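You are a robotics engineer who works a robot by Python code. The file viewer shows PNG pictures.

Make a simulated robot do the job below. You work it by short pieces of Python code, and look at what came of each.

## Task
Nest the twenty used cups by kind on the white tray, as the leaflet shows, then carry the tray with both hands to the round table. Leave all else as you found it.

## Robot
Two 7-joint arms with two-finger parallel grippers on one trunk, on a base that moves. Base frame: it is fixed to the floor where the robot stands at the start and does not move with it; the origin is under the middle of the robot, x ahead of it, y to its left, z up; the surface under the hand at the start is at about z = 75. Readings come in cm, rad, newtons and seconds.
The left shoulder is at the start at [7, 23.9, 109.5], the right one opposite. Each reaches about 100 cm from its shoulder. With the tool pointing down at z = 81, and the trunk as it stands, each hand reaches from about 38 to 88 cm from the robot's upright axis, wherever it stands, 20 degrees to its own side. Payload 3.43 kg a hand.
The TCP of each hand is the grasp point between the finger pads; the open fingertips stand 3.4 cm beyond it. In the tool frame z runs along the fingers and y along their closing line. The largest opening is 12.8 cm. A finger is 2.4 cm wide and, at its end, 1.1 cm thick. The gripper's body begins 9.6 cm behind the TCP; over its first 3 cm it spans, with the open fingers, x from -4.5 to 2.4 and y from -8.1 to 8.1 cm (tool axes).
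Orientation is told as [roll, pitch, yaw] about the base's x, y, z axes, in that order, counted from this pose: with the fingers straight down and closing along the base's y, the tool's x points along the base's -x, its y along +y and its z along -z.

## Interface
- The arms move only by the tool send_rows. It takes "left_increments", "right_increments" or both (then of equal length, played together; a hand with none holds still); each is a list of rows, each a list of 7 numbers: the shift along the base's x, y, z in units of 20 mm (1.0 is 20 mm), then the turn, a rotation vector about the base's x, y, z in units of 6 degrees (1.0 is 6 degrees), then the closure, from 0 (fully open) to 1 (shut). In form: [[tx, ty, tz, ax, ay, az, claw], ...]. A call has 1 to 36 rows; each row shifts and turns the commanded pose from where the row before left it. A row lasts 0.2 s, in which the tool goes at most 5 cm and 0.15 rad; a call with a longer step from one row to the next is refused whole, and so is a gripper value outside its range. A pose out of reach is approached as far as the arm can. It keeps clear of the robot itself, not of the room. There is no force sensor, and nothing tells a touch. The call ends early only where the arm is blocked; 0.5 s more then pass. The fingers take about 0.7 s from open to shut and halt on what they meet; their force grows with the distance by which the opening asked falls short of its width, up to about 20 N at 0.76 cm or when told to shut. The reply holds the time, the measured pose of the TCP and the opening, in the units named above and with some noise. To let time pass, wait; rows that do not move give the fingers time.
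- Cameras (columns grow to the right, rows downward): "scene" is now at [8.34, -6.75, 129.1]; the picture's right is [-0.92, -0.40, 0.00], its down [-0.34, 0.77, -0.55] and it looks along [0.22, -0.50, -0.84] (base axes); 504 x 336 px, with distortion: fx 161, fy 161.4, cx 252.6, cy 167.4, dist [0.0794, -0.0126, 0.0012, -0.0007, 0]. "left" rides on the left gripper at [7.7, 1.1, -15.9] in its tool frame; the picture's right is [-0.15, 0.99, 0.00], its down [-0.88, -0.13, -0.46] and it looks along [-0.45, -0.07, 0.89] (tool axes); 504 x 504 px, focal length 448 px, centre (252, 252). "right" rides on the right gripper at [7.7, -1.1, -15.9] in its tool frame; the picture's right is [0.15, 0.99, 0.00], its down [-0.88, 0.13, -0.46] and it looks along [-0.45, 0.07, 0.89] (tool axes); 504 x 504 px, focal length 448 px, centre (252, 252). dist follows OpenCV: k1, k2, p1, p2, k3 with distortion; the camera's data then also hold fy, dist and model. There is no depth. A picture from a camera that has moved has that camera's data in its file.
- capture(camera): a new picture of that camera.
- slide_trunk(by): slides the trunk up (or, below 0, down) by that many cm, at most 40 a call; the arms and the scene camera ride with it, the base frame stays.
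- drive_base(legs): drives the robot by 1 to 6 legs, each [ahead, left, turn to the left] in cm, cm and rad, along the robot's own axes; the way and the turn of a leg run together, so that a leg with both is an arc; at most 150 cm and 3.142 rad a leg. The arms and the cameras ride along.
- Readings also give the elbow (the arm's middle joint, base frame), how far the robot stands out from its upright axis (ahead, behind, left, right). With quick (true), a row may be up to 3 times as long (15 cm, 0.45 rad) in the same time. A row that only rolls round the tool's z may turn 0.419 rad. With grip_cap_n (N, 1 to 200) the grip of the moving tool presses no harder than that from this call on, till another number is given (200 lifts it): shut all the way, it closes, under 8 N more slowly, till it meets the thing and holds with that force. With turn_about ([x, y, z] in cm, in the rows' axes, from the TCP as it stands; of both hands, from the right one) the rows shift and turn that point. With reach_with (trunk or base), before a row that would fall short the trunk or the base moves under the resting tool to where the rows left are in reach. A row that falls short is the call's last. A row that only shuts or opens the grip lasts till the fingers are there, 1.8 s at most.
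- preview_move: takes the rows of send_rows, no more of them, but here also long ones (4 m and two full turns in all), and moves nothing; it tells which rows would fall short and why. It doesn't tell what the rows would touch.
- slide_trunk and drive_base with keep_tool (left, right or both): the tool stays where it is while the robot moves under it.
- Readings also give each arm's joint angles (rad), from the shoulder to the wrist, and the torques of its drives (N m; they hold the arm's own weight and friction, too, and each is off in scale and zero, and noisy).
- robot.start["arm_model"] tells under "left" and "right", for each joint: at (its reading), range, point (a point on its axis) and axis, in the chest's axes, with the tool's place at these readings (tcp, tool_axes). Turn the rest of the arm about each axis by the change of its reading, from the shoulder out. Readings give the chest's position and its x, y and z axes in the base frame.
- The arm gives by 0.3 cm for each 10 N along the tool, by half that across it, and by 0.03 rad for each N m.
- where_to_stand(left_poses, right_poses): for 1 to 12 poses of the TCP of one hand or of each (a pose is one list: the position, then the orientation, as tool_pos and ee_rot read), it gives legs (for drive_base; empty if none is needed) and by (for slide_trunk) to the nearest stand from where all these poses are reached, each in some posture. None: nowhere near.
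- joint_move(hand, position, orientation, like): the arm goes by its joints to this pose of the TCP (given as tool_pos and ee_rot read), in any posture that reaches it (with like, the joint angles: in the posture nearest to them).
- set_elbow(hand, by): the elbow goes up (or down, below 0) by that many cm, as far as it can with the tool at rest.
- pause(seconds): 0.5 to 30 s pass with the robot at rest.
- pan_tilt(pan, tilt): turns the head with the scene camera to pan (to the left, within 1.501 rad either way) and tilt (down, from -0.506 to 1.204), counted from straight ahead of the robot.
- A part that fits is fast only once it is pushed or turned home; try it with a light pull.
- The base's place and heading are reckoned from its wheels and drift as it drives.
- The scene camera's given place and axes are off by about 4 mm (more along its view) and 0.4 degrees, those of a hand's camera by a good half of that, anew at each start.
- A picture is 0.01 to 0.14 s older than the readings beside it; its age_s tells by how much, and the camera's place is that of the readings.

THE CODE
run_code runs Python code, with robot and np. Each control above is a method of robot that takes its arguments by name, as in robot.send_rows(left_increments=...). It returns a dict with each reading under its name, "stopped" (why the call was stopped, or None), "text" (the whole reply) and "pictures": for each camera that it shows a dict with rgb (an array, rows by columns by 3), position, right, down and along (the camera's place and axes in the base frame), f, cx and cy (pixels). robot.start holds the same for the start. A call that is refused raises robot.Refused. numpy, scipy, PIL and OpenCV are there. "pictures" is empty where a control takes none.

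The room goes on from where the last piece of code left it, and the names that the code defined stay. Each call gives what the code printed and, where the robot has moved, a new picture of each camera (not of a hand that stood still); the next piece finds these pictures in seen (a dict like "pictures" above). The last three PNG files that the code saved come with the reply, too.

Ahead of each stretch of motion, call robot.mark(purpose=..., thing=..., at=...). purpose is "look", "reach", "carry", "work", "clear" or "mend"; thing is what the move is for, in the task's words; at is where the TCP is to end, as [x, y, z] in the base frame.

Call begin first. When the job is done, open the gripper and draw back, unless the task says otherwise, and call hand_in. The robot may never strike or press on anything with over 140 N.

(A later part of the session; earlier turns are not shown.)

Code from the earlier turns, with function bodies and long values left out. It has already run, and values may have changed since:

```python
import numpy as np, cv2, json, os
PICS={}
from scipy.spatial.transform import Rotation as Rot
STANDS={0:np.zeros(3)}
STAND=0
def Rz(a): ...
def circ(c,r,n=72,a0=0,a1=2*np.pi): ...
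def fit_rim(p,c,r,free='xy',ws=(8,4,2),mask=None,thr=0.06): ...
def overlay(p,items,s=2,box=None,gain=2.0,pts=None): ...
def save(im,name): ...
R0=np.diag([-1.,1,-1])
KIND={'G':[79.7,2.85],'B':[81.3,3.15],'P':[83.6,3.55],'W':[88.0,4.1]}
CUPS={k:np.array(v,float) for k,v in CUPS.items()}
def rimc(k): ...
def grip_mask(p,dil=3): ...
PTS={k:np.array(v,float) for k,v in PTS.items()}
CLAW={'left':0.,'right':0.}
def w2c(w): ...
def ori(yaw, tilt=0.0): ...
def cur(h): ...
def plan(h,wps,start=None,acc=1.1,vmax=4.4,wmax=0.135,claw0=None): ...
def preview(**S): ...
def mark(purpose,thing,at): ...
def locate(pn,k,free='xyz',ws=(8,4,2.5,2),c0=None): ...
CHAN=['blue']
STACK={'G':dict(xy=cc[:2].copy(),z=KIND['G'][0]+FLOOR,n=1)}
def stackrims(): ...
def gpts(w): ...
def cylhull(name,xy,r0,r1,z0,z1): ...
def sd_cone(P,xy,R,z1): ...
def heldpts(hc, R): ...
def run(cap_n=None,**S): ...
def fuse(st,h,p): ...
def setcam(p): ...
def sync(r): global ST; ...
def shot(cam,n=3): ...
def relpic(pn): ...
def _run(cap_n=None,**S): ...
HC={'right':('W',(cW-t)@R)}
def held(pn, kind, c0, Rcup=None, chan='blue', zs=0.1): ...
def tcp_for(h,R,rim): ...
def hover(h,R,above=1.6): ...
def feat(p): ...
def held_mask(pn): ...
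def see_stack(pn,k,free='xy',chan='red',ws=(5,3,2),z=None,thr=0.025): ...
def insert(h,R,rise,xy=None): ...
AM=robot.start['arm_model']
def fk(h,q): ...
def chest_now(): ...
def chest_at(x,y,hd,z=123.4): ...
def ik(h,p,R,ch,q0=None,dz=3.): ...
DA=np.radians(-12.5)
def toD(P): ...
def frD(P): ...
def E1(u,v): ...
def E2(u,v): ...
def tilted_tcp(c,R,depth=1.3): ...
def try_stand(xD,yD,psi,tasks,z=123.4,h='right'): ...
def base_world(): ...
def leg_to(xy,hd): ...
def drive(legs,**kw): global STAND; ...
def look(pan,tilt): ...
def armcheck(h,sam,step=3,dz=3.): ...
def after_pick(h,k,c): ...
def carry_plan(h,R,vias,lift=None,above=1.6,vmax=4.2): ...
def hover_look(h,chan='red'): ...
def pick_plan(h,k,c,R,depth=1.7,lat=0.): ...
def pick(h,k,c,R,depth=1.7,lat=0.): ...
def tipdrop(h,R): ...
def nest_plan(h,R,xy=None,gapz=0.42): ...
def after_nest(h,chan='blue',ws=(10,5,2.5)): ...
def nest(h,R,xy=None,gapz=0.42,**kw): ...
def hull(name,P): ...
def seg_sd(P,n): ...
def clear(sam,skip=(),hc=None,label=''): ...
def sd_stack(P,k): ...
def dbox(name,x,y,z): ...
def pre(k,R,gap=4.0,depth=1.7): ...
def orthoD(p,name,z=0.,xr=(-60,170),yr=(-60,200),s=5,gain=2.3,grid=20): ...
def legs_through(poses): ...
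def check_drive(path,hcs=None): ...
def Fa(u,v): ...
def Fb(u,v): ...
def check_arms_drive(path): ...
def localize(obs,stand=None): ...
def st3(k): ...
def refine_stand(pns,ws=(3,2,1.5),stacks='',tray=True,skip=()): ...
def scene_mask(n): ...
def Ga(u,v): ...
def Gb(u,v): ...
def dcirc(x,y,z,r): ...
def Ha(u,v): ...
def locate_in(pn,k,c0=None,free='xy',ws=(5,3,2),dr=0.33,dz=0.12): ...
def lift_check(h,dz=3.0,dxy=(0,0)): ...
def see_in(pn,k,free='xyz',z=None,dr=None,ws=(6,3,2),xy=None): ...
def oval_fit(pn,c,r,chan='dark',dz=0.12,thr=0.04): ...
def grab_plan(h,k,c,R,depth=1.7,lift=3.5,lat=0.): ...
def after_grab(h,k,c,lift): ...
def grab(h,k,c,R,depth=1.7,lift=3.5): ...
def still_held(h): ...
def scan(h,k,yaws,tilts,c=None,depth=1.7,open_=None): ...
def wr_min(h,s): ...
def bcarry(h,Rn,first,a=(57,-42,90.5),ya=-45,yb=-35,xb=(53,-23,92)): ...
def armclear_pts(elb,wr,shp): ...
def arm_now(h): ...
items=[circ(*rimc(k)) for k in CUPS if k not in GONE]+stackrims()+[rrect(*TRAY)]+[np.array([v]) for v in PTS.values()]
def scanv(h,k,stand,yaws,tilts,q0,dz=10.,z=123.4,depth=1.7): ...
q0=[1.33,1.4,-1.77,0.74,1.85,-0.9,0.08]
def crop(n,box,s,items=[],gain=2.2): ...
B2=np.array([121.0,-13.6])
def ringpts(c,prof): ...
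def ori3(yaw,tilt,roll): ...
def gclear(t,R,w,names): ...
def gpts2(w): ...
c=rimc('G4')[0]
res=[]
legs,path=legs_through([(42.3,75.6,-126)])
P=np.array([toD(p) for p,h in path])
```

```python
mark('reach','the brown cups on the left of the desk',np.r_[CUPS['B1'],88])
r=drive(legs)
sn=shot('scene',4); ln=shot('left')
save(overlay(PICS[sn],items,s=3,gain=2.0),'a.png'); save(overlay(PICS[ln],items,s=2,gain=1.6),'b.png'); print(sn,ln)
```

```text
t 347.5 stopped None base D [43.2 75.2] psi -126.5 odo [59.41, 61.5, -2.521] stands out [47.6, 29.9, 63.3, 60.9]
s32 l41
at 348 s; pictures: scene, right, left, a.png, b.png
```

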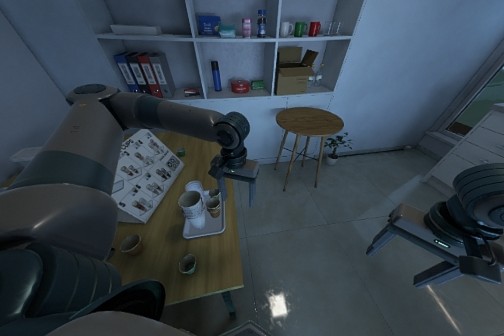

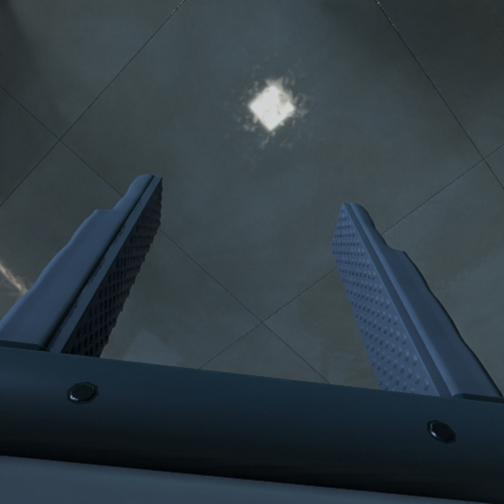

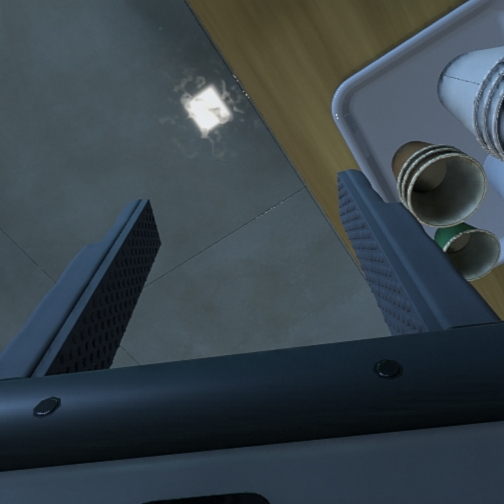

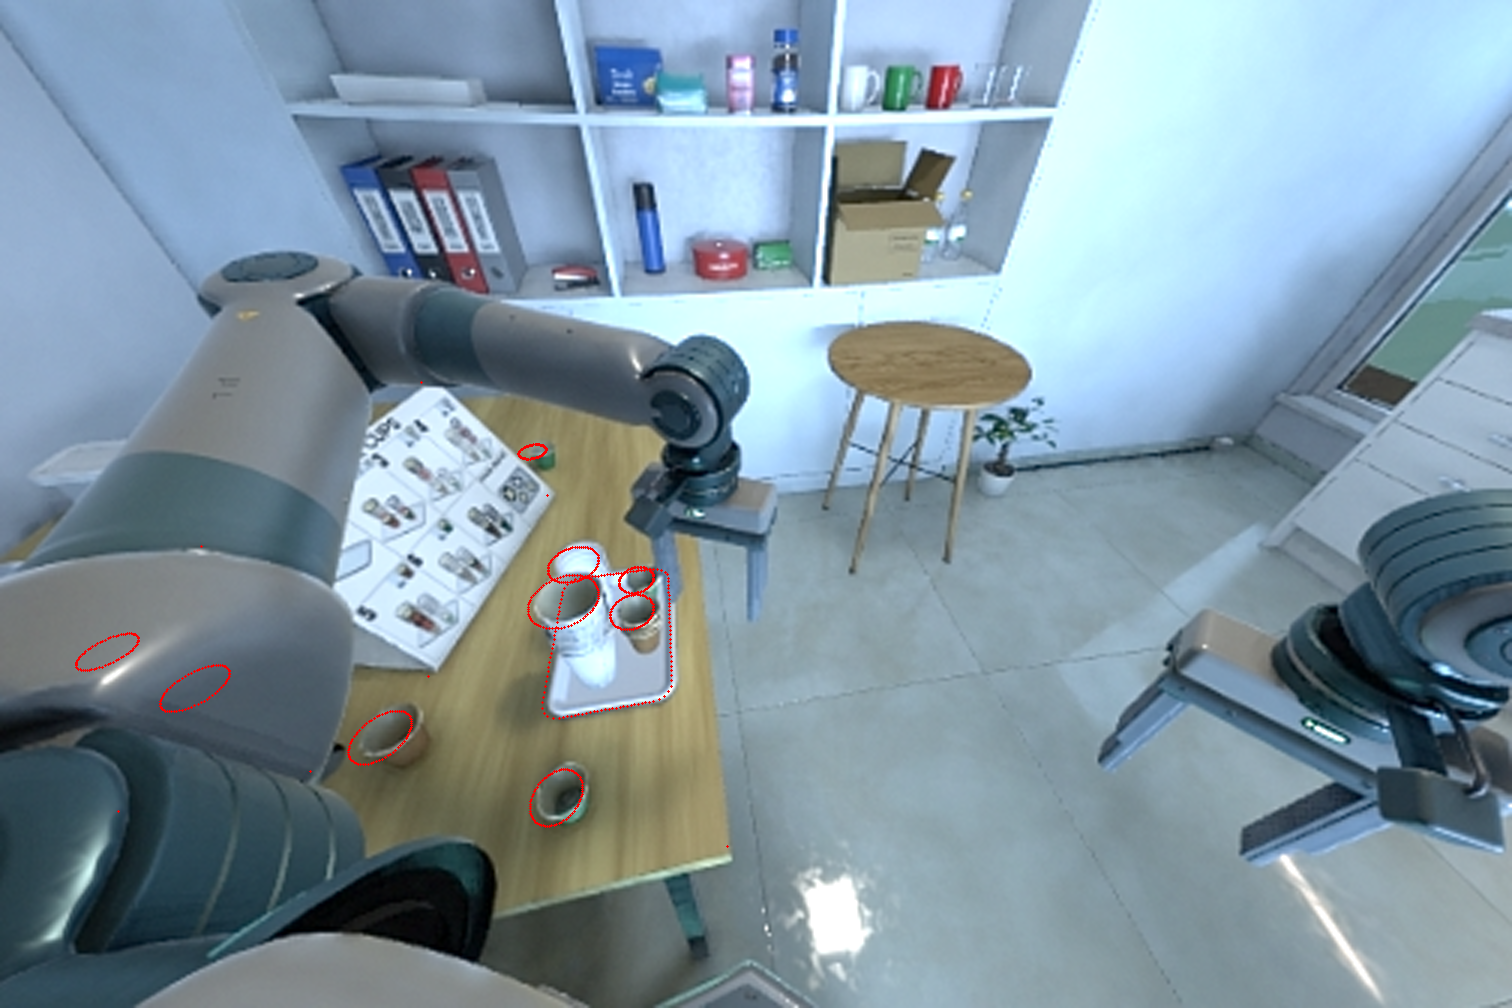

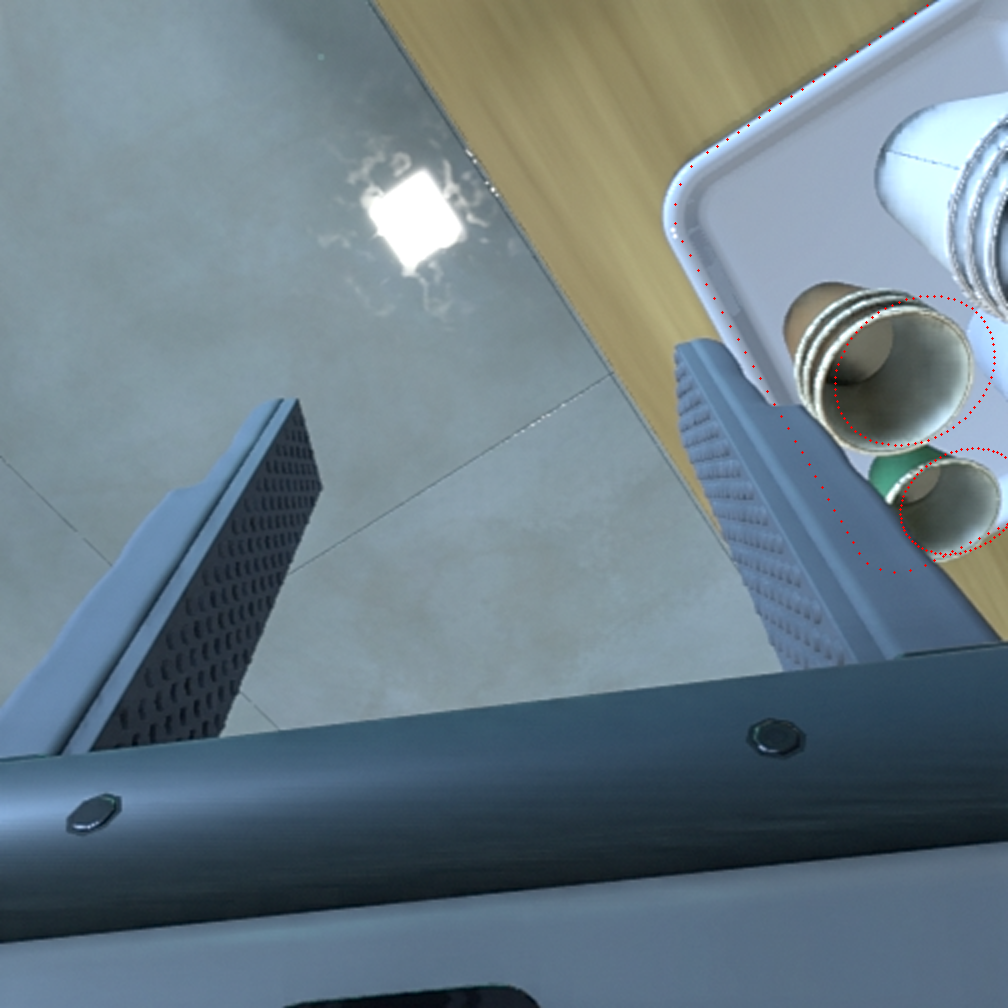

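```python
s32=sn
obs=[(sn,PTS['BL'],(435/3,672/3)),(sn,PTS['BR'],(554/3,494/3)),(sn,rimc('B1')[0],(387/3,733/3)),(sn,rimc('G2')[0],(561/3,794/3)),(sn,rimc('G3')[0],(541/3,450/3)),(ln,st3('B'),(893/2,379/2)),(ln,st3('G'),(942/2,510/2))]
localize(obs); refine_stand([sn,ln],stacks='BG',skip=('B5','G4'))
save(overlay(PICS[ln],items,s=2,gain=1.6),'b.png')
HC['left']=('B',np.array([0,0,1.7]))
for tl in (0,-8,8):
  for yaw in (-3,-170,-183,-195):
    R=ori(yaw,tl); pl=tcp_for('left',R,np.r_[STACK['B']['xy'],STACK['B']['z']+tipdrop('left',R)+0.3])
    q,e,pts=ik('left',pl,R,chest_now(),np.array([1.52,1.09,-1.78,1.87,1.47,-1.34,2.8 if yaw==-3 else 0.]),10.)
    print(tl,yaw,'e',round(e,2),np.round(q,2),end=' '); clear([(pl+[0,0,z],R,w2c(7.55)) for z in (0,2,4,6)],skip=('sB','desk'),hc=None)
HC['left']=None
print(AM['left']['range'])
scan('left','B1',(-90,-120,-150,-183),(0,)); scan('left','B5',(-30,-60,-90,-120,-150),(0,))
```

```text
stand [ 5.921 -3.85   0.112] base D [42.9 74.9] psi -125.5 res [ 0.1  0.3  0.3  0.2  0.3 -0.1 -0.2  0.6 -0.1  0.2  0.4  0.4 -0.   0.1]
stand [ 6.123 -3.917  0.114] base D [42.92 75.02] psi -125.4 [('s32', 44), ('s32', 35), ('s32', 74), ('l41', 48), ('l41', 24), ('l41', 38)] 0.43
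0 -3 e 0.44 [ 0.37  0.88 -0.29  2.1   1.06 -2.    2.99] clearance  [('sP', 1.8), ('sW', 2.2), ('sG', 4.4), ('G2', 16.4), ('B1', 27.7)]
0 -170 e 0.0 [ 1.51  1.21 -1.86  2.1   1.37 -1.29  0.36] clearance  [('sP', 0.7), ('sW', 3.1), ('sG', 4.4), ('G2', 17.0), ('leaflet', 27.1)]
0 -183 e 0.0 [ 1.51  1.21 -1.86  2.1   1.37 -1.29  0.14] clearance  [('sP', 1.8), ('sW', 2.2), ('sG', 4.4), ('G2', 16.4), ('B1', 27.5)]
0 -195 e 0.0 [ 1.51  1.21 -1.86  2.1   1.37 -1.29 -0.07] clearance  [('sW', 1.4), ('sP', 2.9), ('sG', 4.4), ('G2', 16.1), ('B1', 26.7)]
-8 -3 e 0.01 [ 0.27  0.94 -0.21  2.14  1.11 -1.84  2.99] clearance  [('sP', 1.3), ('sW', 1.4), ('sG', 4.6), ('G2', 16.5), ('B1', 27.5)]
-8 -170 e 0.0 [ 1.51  1.13 -1.86  2.03  1.44 -1.42  0.36] clearance  [('sP', 0.9), ('sW', 2.9), ('sG', 4.5), ('G2', 16.9), ('leaflet', 27.1)]
-8 -183 e 0.0 [ 1.52  1.13 -1.86  2.05  1.41 -1.42  0.17] clearance  [('sP', 1.7), ('sW', 2.0), ('sG', 4.4), ('G2', 16.4), ('B1', 27.5)]
-8 -195 e 0.0 [ 1.52  1.13 -1.86  2.08  1.38 -1.43 -0.01] clearance  [('sW', 1.2), ('sP', 2.7), ('sG', 4.5), ('G2', 16.2), ('B1', 26.5)]
8 -3 e 1.99 [ 0.5   0.93 -0.48  2.04  1.11 -2.    2.99] clearance  [('sP', 1.7), ('sW', 2.0), ('sG', 4.4), ('G2', 16.4), ('B1', 27.5)]
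8 -170 e 0.0 [ 1.49  1.3  -1.85  2.17  1.29 -1.16  0.36] clearance  [('sP', 0.3), ('sW', 2.3), ('sG', 4.7), ('G2', 17.2), ('B1', 25.3)]
8 -183 e 0.0 [ 1.49  1.3  -1.84  2.14  1.34 -1.15  0.09] clearance  [('sP', 1.3), ('sW', 1.4), ('sG', 4.6), ('G2', 16.5), ('B1', 25.1)]
8 -195 e 0.0 [ 1.49  1.3  -1.84  2.12  1.38 -1.15 -0.15] clearance  [('sW', 0.6), ('sP', 2.4), ('sG', 4.5), ('G2', 16.2), ('B1', 25.0)]
[[-1.15192, 2.96706], [-0.40143, 2.56563], [-2.56563, 2.56563], [0.03491, 2.51327], [-2.86234, 2.86234], [-2.00713, 2.00713], [-3.00197, 3.00197]]
B1 -90 0 wr 40.6 e 0.0 arm 10.5 q7 0.96 q6 -1.51 clearance  [('leaflet', 10.8), ('sW', 11.9), ('sP', 15.3), ('G2', 16.6), ('B5', 19.3)]
B1 -120 0 wr 40.6 e 0.0 arm 10.5 q7 0.44 q6 -1.51 clearance  [('leaflet', 7.4), ('sW', 10.8), ('G2', 15.7), ('sP', 16.2), ('B5', 18.9)]
B1 -150 0 wr 40.6 e 0.0 arm 10.5 q7 -0.09 q6 -1.51 clearance  [('leaflet', 7.3), ('sW', 13.2), ('G2', 15.8), ('armchair', 18.5), ('B5', 19.1)]
B1 -183 0 wr 40.6 e 0.0 arm 10.5 q7 -0.66 q6 -1.51 clearance  [('leaflet', 6.8), ('sW', 15.4), ('G2', 17.6), ('sP', 17.7), ('armchair', 17.8)]
B5 -30 0 wr 64.8 e 0.0 arm 6.8 q7 1.18 q6 -1.5 clearance  [('leaflet', 2.7), ('bottle2', 8.9), ('bin', 13.1), ('G4', 14.1), ('bottle1', 18.1)]
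B5 -60 0 wr 64.8 e 0.0 arm 6.8 q7 0.66 q6 -1.5 clearance  [('leaflet', 1.5), ('bottle2', 5.6), ('bin', 11.6), ('G4', 13.9), ('bottle1', 15.5)]
B5 -90 0 wr 64.8 e 0.0 arm 6.8 q7 0.14 q6 -1.5 clearance  [('leaflet', 1.8), ('bottle2', 6.1), ('G4', 11.5), ('bin', 12.6), ('bottle1', 14.1)]
B5 -120 0 wr 64.8 e 0.0 arm 6.8 q7 -0.39 q6 -1.5 clearance  [('leaflet', 1.9), ('bottle2', 6.0), ('G4', 10.2), ('bin', 13.0), ('bottle1', 15.2)]
B5 -150 0 wr 64.8 e 0.0 arm 6.8 q7 -0.91 q6 -1.5 clearance  [('leaflet', 4.8), ('bottle2', 6.2), ('bin', 9.7), ('G4', 10.2), ('holder', 15.2)]
at 348 s; pictures: b.png
```

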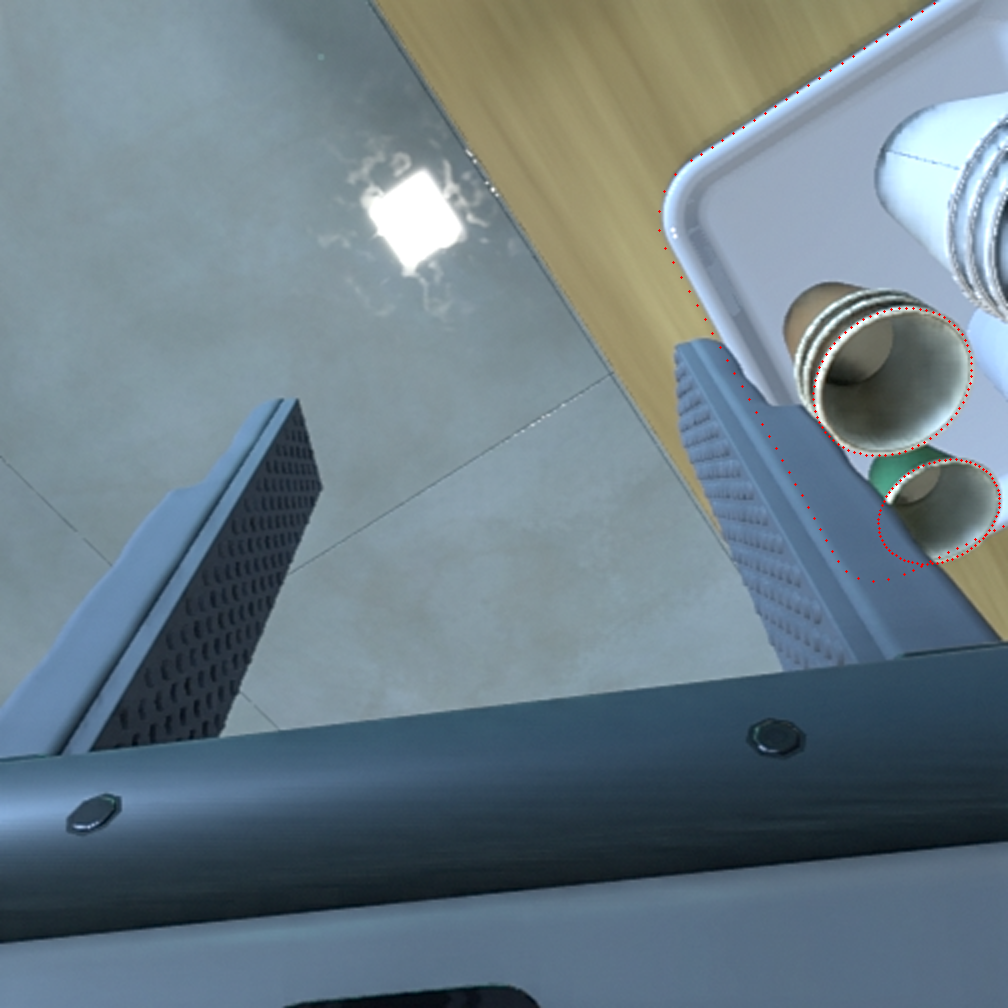

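```python
RB=ori(-155,0); p0=cur('left')[0]; print(p0); pg=pre('B1',RB,gap=3.8)
s=plan('left',[dict(p=[57,6,101.5],r=12),dict(p=[76,5.5,97],r=8),dict(p=pg+[-0.3,0,2],r=2,R=RB),dict(p=pg,R=RB,c=w2c(8.5))],vmax=4.2)
print(len(s),wr_min('left',s)); assert clear(s,label='to B1')>2; armcheck('left',s,step=2,dz=8)
mark('reach','a used brown cup',pg); run(left=s)
pn=shot('left'); c=locate(pn,'B1',free='xy',ws=(14,8,4,2.5,2)); c1=locate(pn,'B1',free='xyz',c0=c,ws=(4,3,2))
save(overlay(PICS[pn],[circ(*rimc('B1')),circ(c,KIND['B'][1])]+stackrims(),s=2,gain=1.6),'a.png')
```

```text
[ 41.96235263  18.62322914 102.61406661]
16 (np.float64(35.1), np.float64(38.6))
clearance to B1 [('sW', 2.9), ('B1', 3.8), ('leaflet', 8.0), ('sP', 8.2), ('desk', 9.3)]
arm left ik err 0.0 arm clearance 11.8 qmin [ 0.83  0.89 -2.56  2.29  1.3  -1.47 -0.07] qmax [ 2.52  2.11 -0.94  2.39  1.69 -1.32  1.59]
preview 16 rows: every row is in reach
left t 351.9 pos [81.7   7.12 87.97] err [-0.06 -0.13  0.11] [0.002 0.003 0.001] w 8.54 q [ 1.62  2.09 -1.99  2.28  1.31 -1.31 -0.07] elb [105.  18. 121.]
locate l42 B1 [81.72  7.17 80.66] d [-0.05 -0.08  0.  ] 72 0.23
locate l42 B1 [81.74  7.18 80.73] d [0.02 0.01 0.07] 72 0.22
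at 352 s; pictures: scene, left, a.png
```

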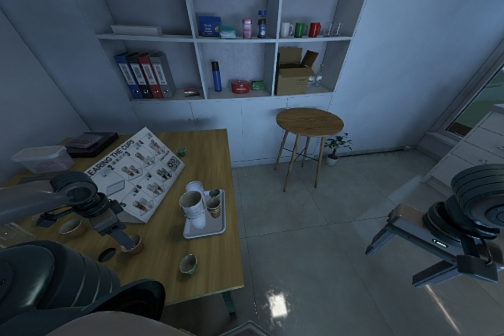

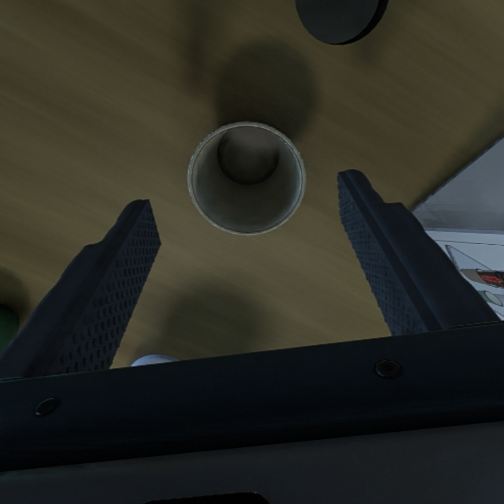

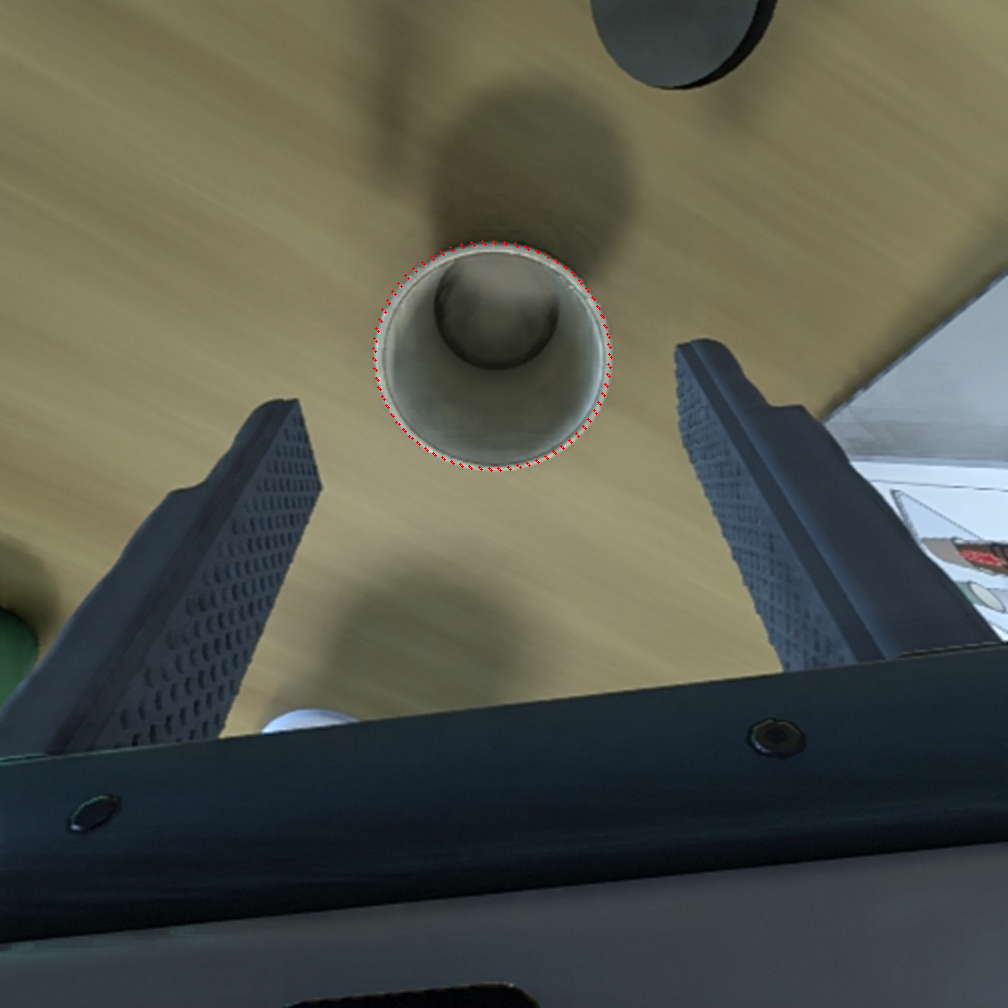

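```python
CUPS['B1']=c[:2].copy()
pn=grab('left','B1',c,RB,depth=1.7)
Rn=ori(-183,0); p1=cur('left')[0]
def lbcarry(first):
    hv=hover('left',Rn)+[-0.5,-0.1,0]
    return plan('left',first+[dict(p=[66,5,103.5],r=8),dict(p=[hv[0]-1.2,hv[1],103.5],r=3.5,R=Rn),dict(p=hv+[-0.7,0,3],r=2,v=3),dict(p=hv,R=Rn,v=2.2)],vmax=4.2)
s=lbcarry([dict(p=p1+[-2,-0.5,11],r=7)])
print(len(s),wr_min('left',s)); assert clear(s,hc=HC['left'],label='carry')>1.0; armcheck('left',s,step=2,dz=8)
mark('carry','a brown cup to its stack',s[-1][0]); run(left=s); still_held('left')
pn,c2=hover_look('left',chan='blue'); cW=see_stack(pn,'W',chan='blue',ws=(10,7,4,2)); cG=see_stack(pn,'G',chan='blue',ws=(10,7,4,2))
```

```text
clearance pick [('B1', 0.7), ('desk', 3.8), ('leaflet', 7.2), ('sW', 13.7), ('G2', 16.2)]
preview 13 rows: every row is in reach
left t 356.4 pos [81.73  7.27 85.78] err [ 0.02  0.1  -0.08] [ 0.001 -0.002  0.   ] w 5.56 q [ 1.63  2.07 -2.06  2.26  1.26 -1.26 -0.04] elb [105.  17. 121.]
held l43 B [-0.1  -0.05  1.73  2.94] 52 0.35
from pre-grasp [-0.06  0.08  1.62]
width 5.56 asked 4.85
18 (np.float64(36.1), np.float64(43.7))
clearance carry [('sW', 1.3), ('sB', 1.5), ('sP', 2.7), ('desk', 3.9), ('sG', 7.1)]
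arm left ik err 0.01 arm clearance 10.9 qmin [ 0.74  1.13 -2.45  2.12  1.26 -1.66 -0.07] qmax [ 2.41  2.1  -0.76  2.36  1.72 -1.31  0.13]
preview 18 rows: every row is in reach
left t 360.4 pos [49.08  3.47 92.52] err [-0.21 -0.05 -0.01] [-0.003 -0.002  0.   ] w 5.52 q [ 1.49  1.24 -1.67  2.14  1.44 -1.43  0.13] elb [ 76.  -3. 121.]
stack l44 B [49.66  3.81 83.75] d [-0.04  0.13  0.  ] 19 0.43
stack l44 W [57.56  6.3  93.2 ] d [0.11 0.27 0.  ] 23 0.33
stack l44 G [47.69 -5.45 79.88] d [0.09 0.27 0.  ] 26 0.46
at 360 s; pictures: scene, left, a.png
```

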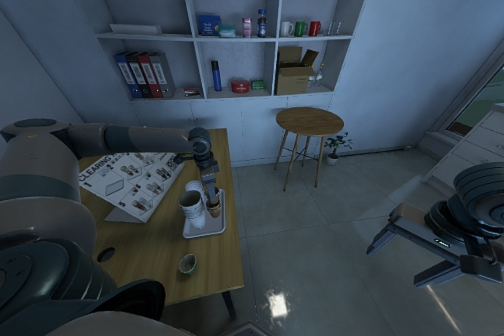

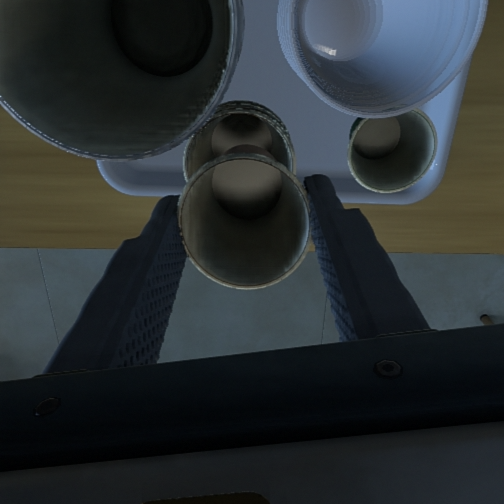

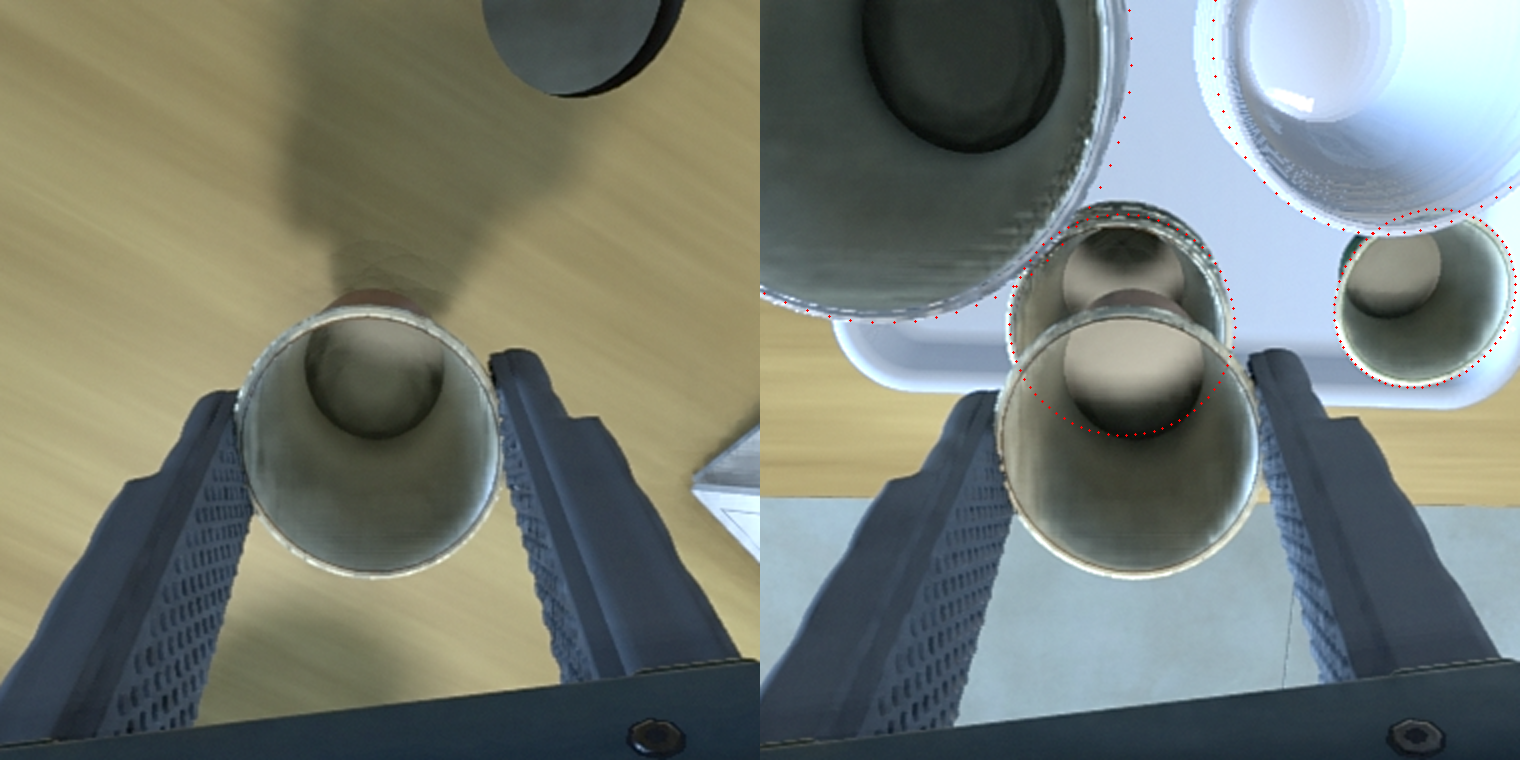

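```python
STANDS[STAND][:2]-=np.array([0.0,0.15])
BXY=np.array([49.6,3.68])
pn,c2,im=nest('left',Rn,xy=BXY,gapz=0.3)
z0=83.75
cs=[circ(np.r_[BXY,z],KIND['B'][1]) for z in (z0,z0+1.35)]
save(np.hstack([overlay(PICS[pn],[],s=4,box=(155,110,340,300),gain=1.5),overlay(PICS[pn],cs,s=4,box=(155,110,340,300),gain=1.5)]),'a.png')
```

```text
clearance nest [('sW', 0.9), ('sP', 1.8), ('sG', 4.4), ('desk', 5.1), ('G2', 16.4)]
preview 9 rows: every row is in reach
left t 362.4 pos [49.81  3.66 87.38] err [ 0.11  0.04 -0.07] [ 0.002  0.004 -0.   ] w 7.55 q [ 1.38  1.23 -1.71  2.12  1.35 -1.33  0.13] elb [ 77.  -4. 120.]
stack l45 B [49.9   3.16 85.41] d [ 0.2  -0.52  0.31] 19 0.45
rise 1.66
at 362 s; pictures: scene, left, a.png
```

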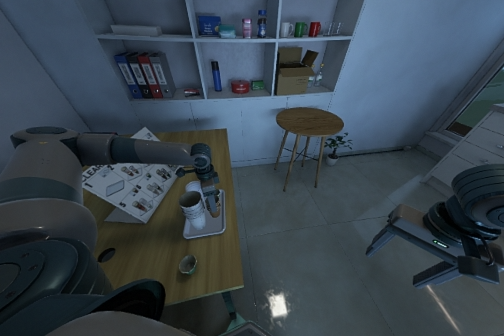

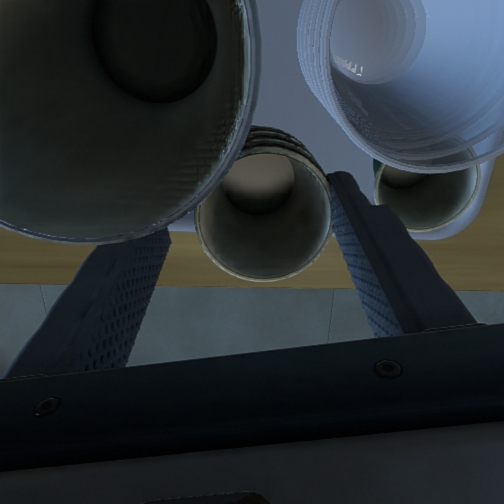

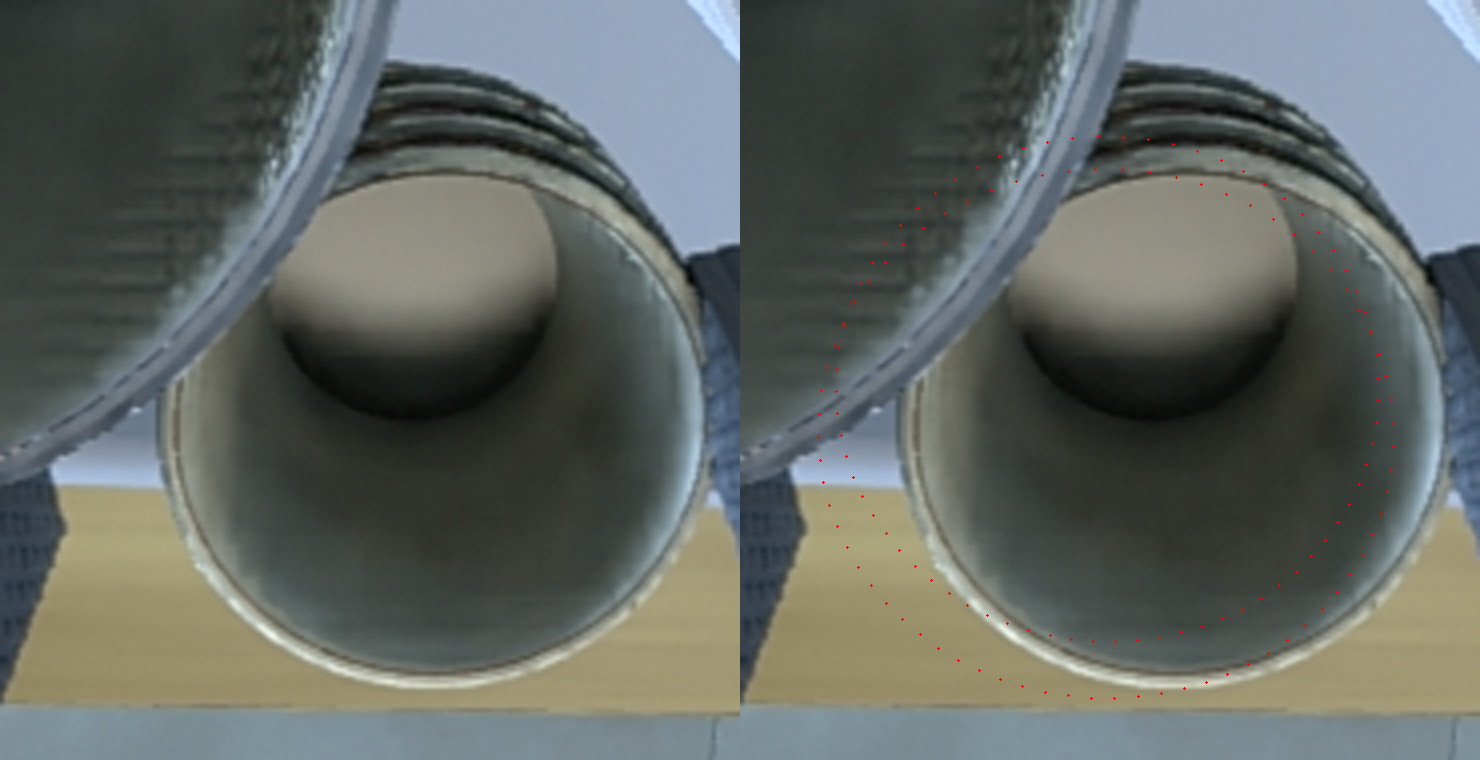

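```python
pn=shot('left',4); sn=shot('scene',4)
c0=np.array([49.75,2.85,85.1]); CHAN[0]='red'
c2,r2,e,sd=fit_rim(PICS[pn],c0,KIND['B'][1]+0.02,free='xyz',ws=(8,5,3,2),mask=grip_mask(PICS[pn],3),thr=0.03); print(c2,len(e),sd)
c3,r2,e,sd=fit_rim(PICS[pn],c0,KIND['B'][1]+0.02,free='xy',ws=(8,5,3,2),mask=grip_mask(PICS[pn],3),thr=0.03); print(c3,len(e),sd)
CHAN[0]='blue'
cs=[circ(np.r_[c3[:2],z],KIND['B'][1]) for z in (81.05,82.35,83.75,85.1)]
save(np.hstack([overlay(PICS[pn],[],s=4,box=(175,110,360,300),gain=2.2),overlay(PICS[pn],cs,s=4,box=(175,110,360,300),gain=2.2)]),'a.png')
save(np.hstack([overlay(PICS[s32],[],s=10,box=(175,175,240,245),gain=2.0),overlay(PICS[sn],[],s=10,box=(175,175,240,245),gain=2.0)]),'b.png')
```

```text
[49.69229926  2.86068003 85.2377601 ] 38 0.4722584738471643
[49.62810633  2.8473561  85.1       ] 36 0.425236711358052
at 362 s; pictures: a.png, b.png
```

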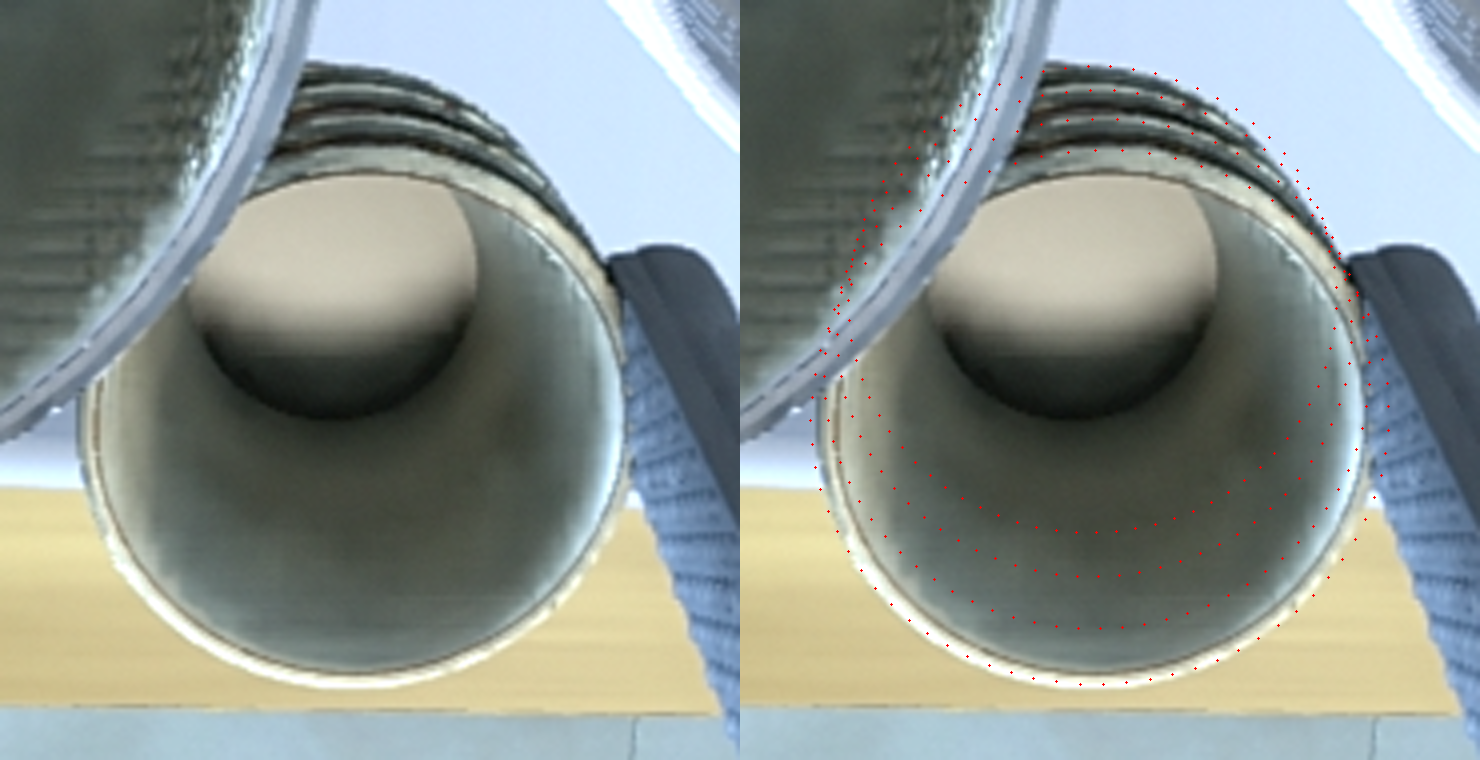

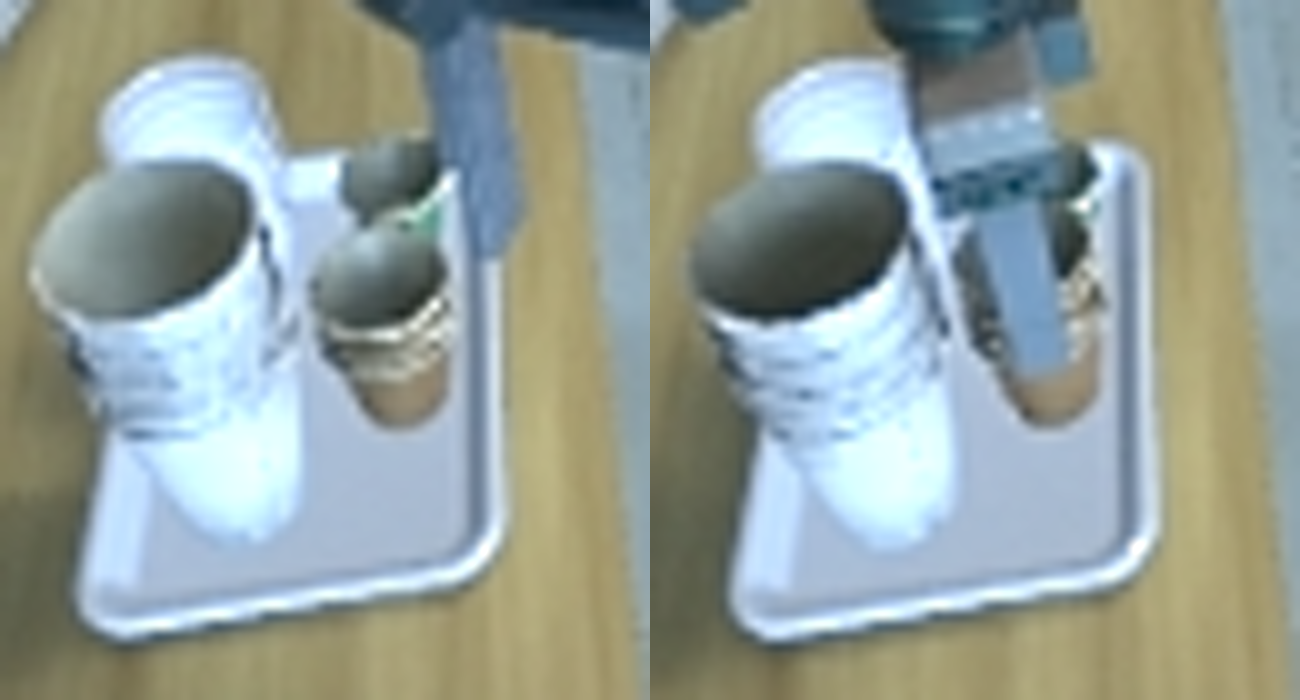

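```python
p0=cur('left')[0]
s=plan('left',[dict(p=p0+[-0.1,0.25,0.7],v=0.4,r=0.3),dict(p=p0+[-0.2,0.25,2.2],v=0.7,R=Rn)])
mark('clear','the brown stack',s[-1][0]); run(left=s)
pn=shot('left',4)
cs=[circ(np.r_[49.62,3.68,z],KIND['B'][1]) for z in (81.05,82.35,83.75,85.1)]
save(np.hstack([overlay(PICS[pn],[],s=4,box=(165,100,350,300),gain=2.2),overlay(PICS[pn],cs,s=4,box=(165,100,350,300),gain=2.2)]),'a.png')
```

```text
preview 5 rows: every row is in reach
left t 363.9 pos [49.6   3.89 89.63] err [-0.01 -0.02  0.06] [-0.001 -0.003  0.001] w 7.55 q [ 1.42  1.23 -1.69  2.14  1.38 -1.38  0.14] elb [ 77.  -4. 120.]
at 364 s; pictures: scene, left, a.png
```

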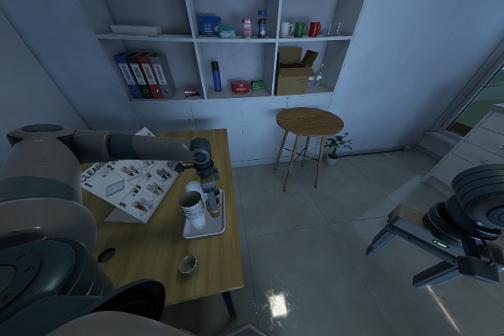

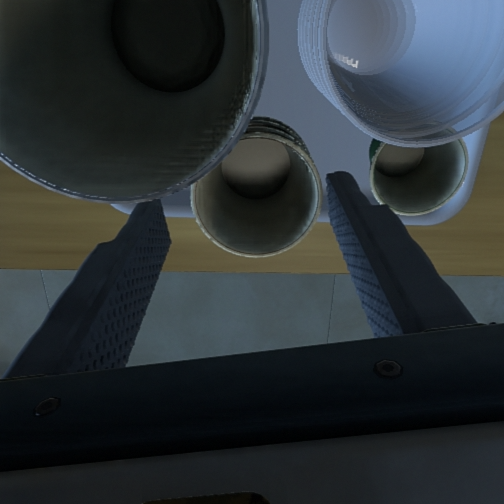

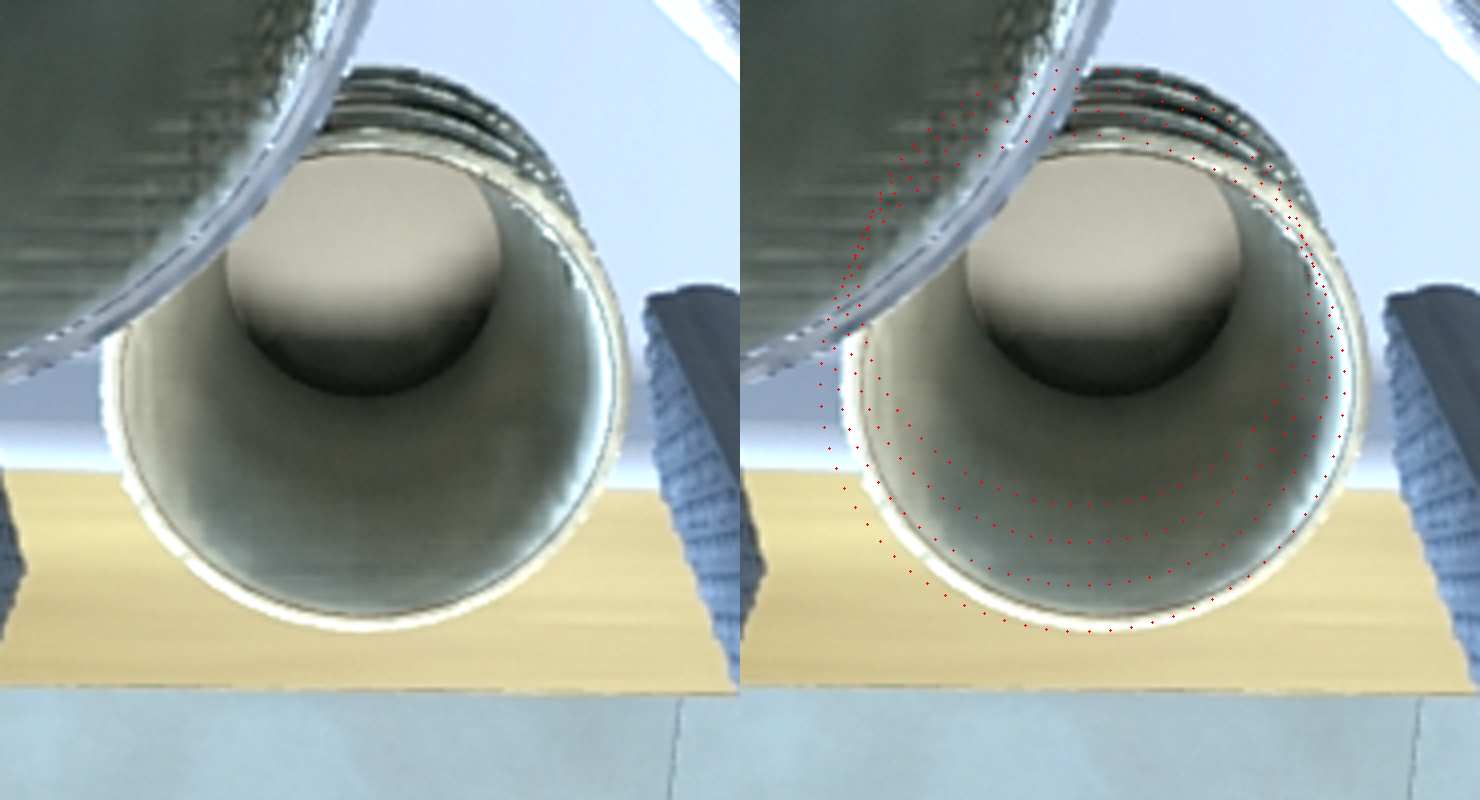

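```python
CHAN[0]='red'; c2,r2,e,sd=fit_rim(PICS[pn],np.array([49.65,3.42,85.2]),KIND['B'][1]+0.02,free='xyz',ws=(6,4,3,2),mask=grip_mask(PICS[pn],3),thr=0.03); print(c2,len(e),sd); CHAN[0]='blue'
STACK['B']['xy']=np.array([49.68,3.42]); STACK['B']['z']=85.22
scan('left','B5',(-150,-160,-170,-180),(0,))
RB=ori(-163,0); p0=cur('left')[0]; pg=pre('B5',RB,gap=3.8)
s=plan('left',[dict(p=p0+[-0.4,0,10.5],r=3,R=Rn,c=CLAW['left']),dict(p=[68,4.5,100.5],r=10),dict(p=[90,4,99],r=10),dict(p=[104,-3,95],r=6,R=RB),dict(p=pg+[0,0.5,2],r=2),dict(p=pg,R=RB,c=w2c(8.5))],vmax=4.2)
print(len(s),wr_min('left',s)); clear(s,label='to B5',skip=('sB',)); clear(s[:5]); armcheck('left',s,step=2,dz=8); r=preview(left=s)
```

```text
[49.59812275  3.39718772 85.1070224 ] 47 0.3036303294312951
B5 -150 0 wr 64.7 e 0.0 arm 6.8 q7 -0.9 q6 -1.47 clearance  [('leaflet', 4.8), ('bottle2', 6.2), ('bin', 9.7), ('G4', 10.2), ('holder', 15.2)]
B5 -160 0 wr 64.7 e 0.0 arm 6.8 q7 -1.08 q6 -1.5 clearance  [('bottle2', 4.9), ('leaflet', 5.3), ('bin', 9.8), ('G4', 10.5), ('bottle1', 14.1)]
B5 -170 0 wr 64.7 e 0.0 arm 6.8 q7 -1.26 q6 -1.5 clearance  [('bottle2', 4.4), ('leaflet', 5.3), ('bin', 10.4), ('G4', 11.0), ('bottle1', 13.2)]
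B5 -180 0 wr 64.7 e 0.0 arm 6.9 q7 -1.43 q6 -1.5 clearance  [('bottle2', 4.7), ('leaflet', 5.2), ('bin', 10.4), ('G4', 11.6), ('bottle1', 12.6)]
24 (np.float64(37.2), np.float64(63.4))
clearance to B5 [('sP', 2.0), ('sW', 2.4), ('B5', 3.8), ('leaflet', 5.9), ('sG', 7.0)]
clearance  [('sB', 1.4), ('sP', 2.0), ('sW', 2.4), ('sG', 7.0), ('desk', 11.5)]
arm left ik err 0.0 arm clearance 9.1 qmin [ 0.85  1.2  -2.56  1.38  1.41 -1.54 -1.07] qmax [ 2.43  2.24 -0.86  2.33  1.64 -1.32  0.15]
preview 24 rows: every row is in reach
at 364 s; pictures: scene
```

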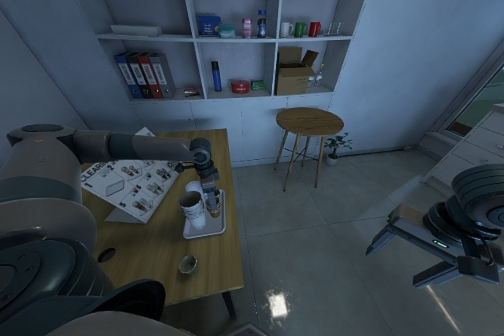

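```python
STACK['B']['xy']=np.array([49.62,3.41]); STACK['B']['z']=85.2
mark('reach','a used brown cup',pg); run(left=s)
pn=shot('left'); c=locate(pn,'B5',free='xy',ws=(14,8,4,2.5,2)); c1=locate(pn,'B5',free='xyz',c0=c,ws=(4,3,2))
sn=shot('scene',4)
save(overlay(PICS[pn],[circ(*rimc('B5')),circ(c,KIND['B'][1]),circ(np.r_[B2,75.2],3.6),circ(*rimc('G4')),np.array([PTS['BL'],PTS['hole1'],PTS['hole2']])],s=2,gain=1.6),'a.png')
```

```text
preview 24 rows: every row is in reach
left t 369.3 pos [103.61 -10.05  87.67] err [-0.15  0.1  -0.19] [-0.004 -0.    -0.003] w 8.49 q [ 1.76  2.04 -1.96  1.39  1.52 -1.34 -1.07] elb [104.  15. 119.]
locate l48 B5 [103.96 -10.32  80.66] d [ 0.2  -0.18  0.  ] 72 0.23
locate l48 B5 [103.99 -10.31  80.73] d [0.02 0.   0.07] 72 0.21
at 369 s; pictures: scene, left, a.png
```

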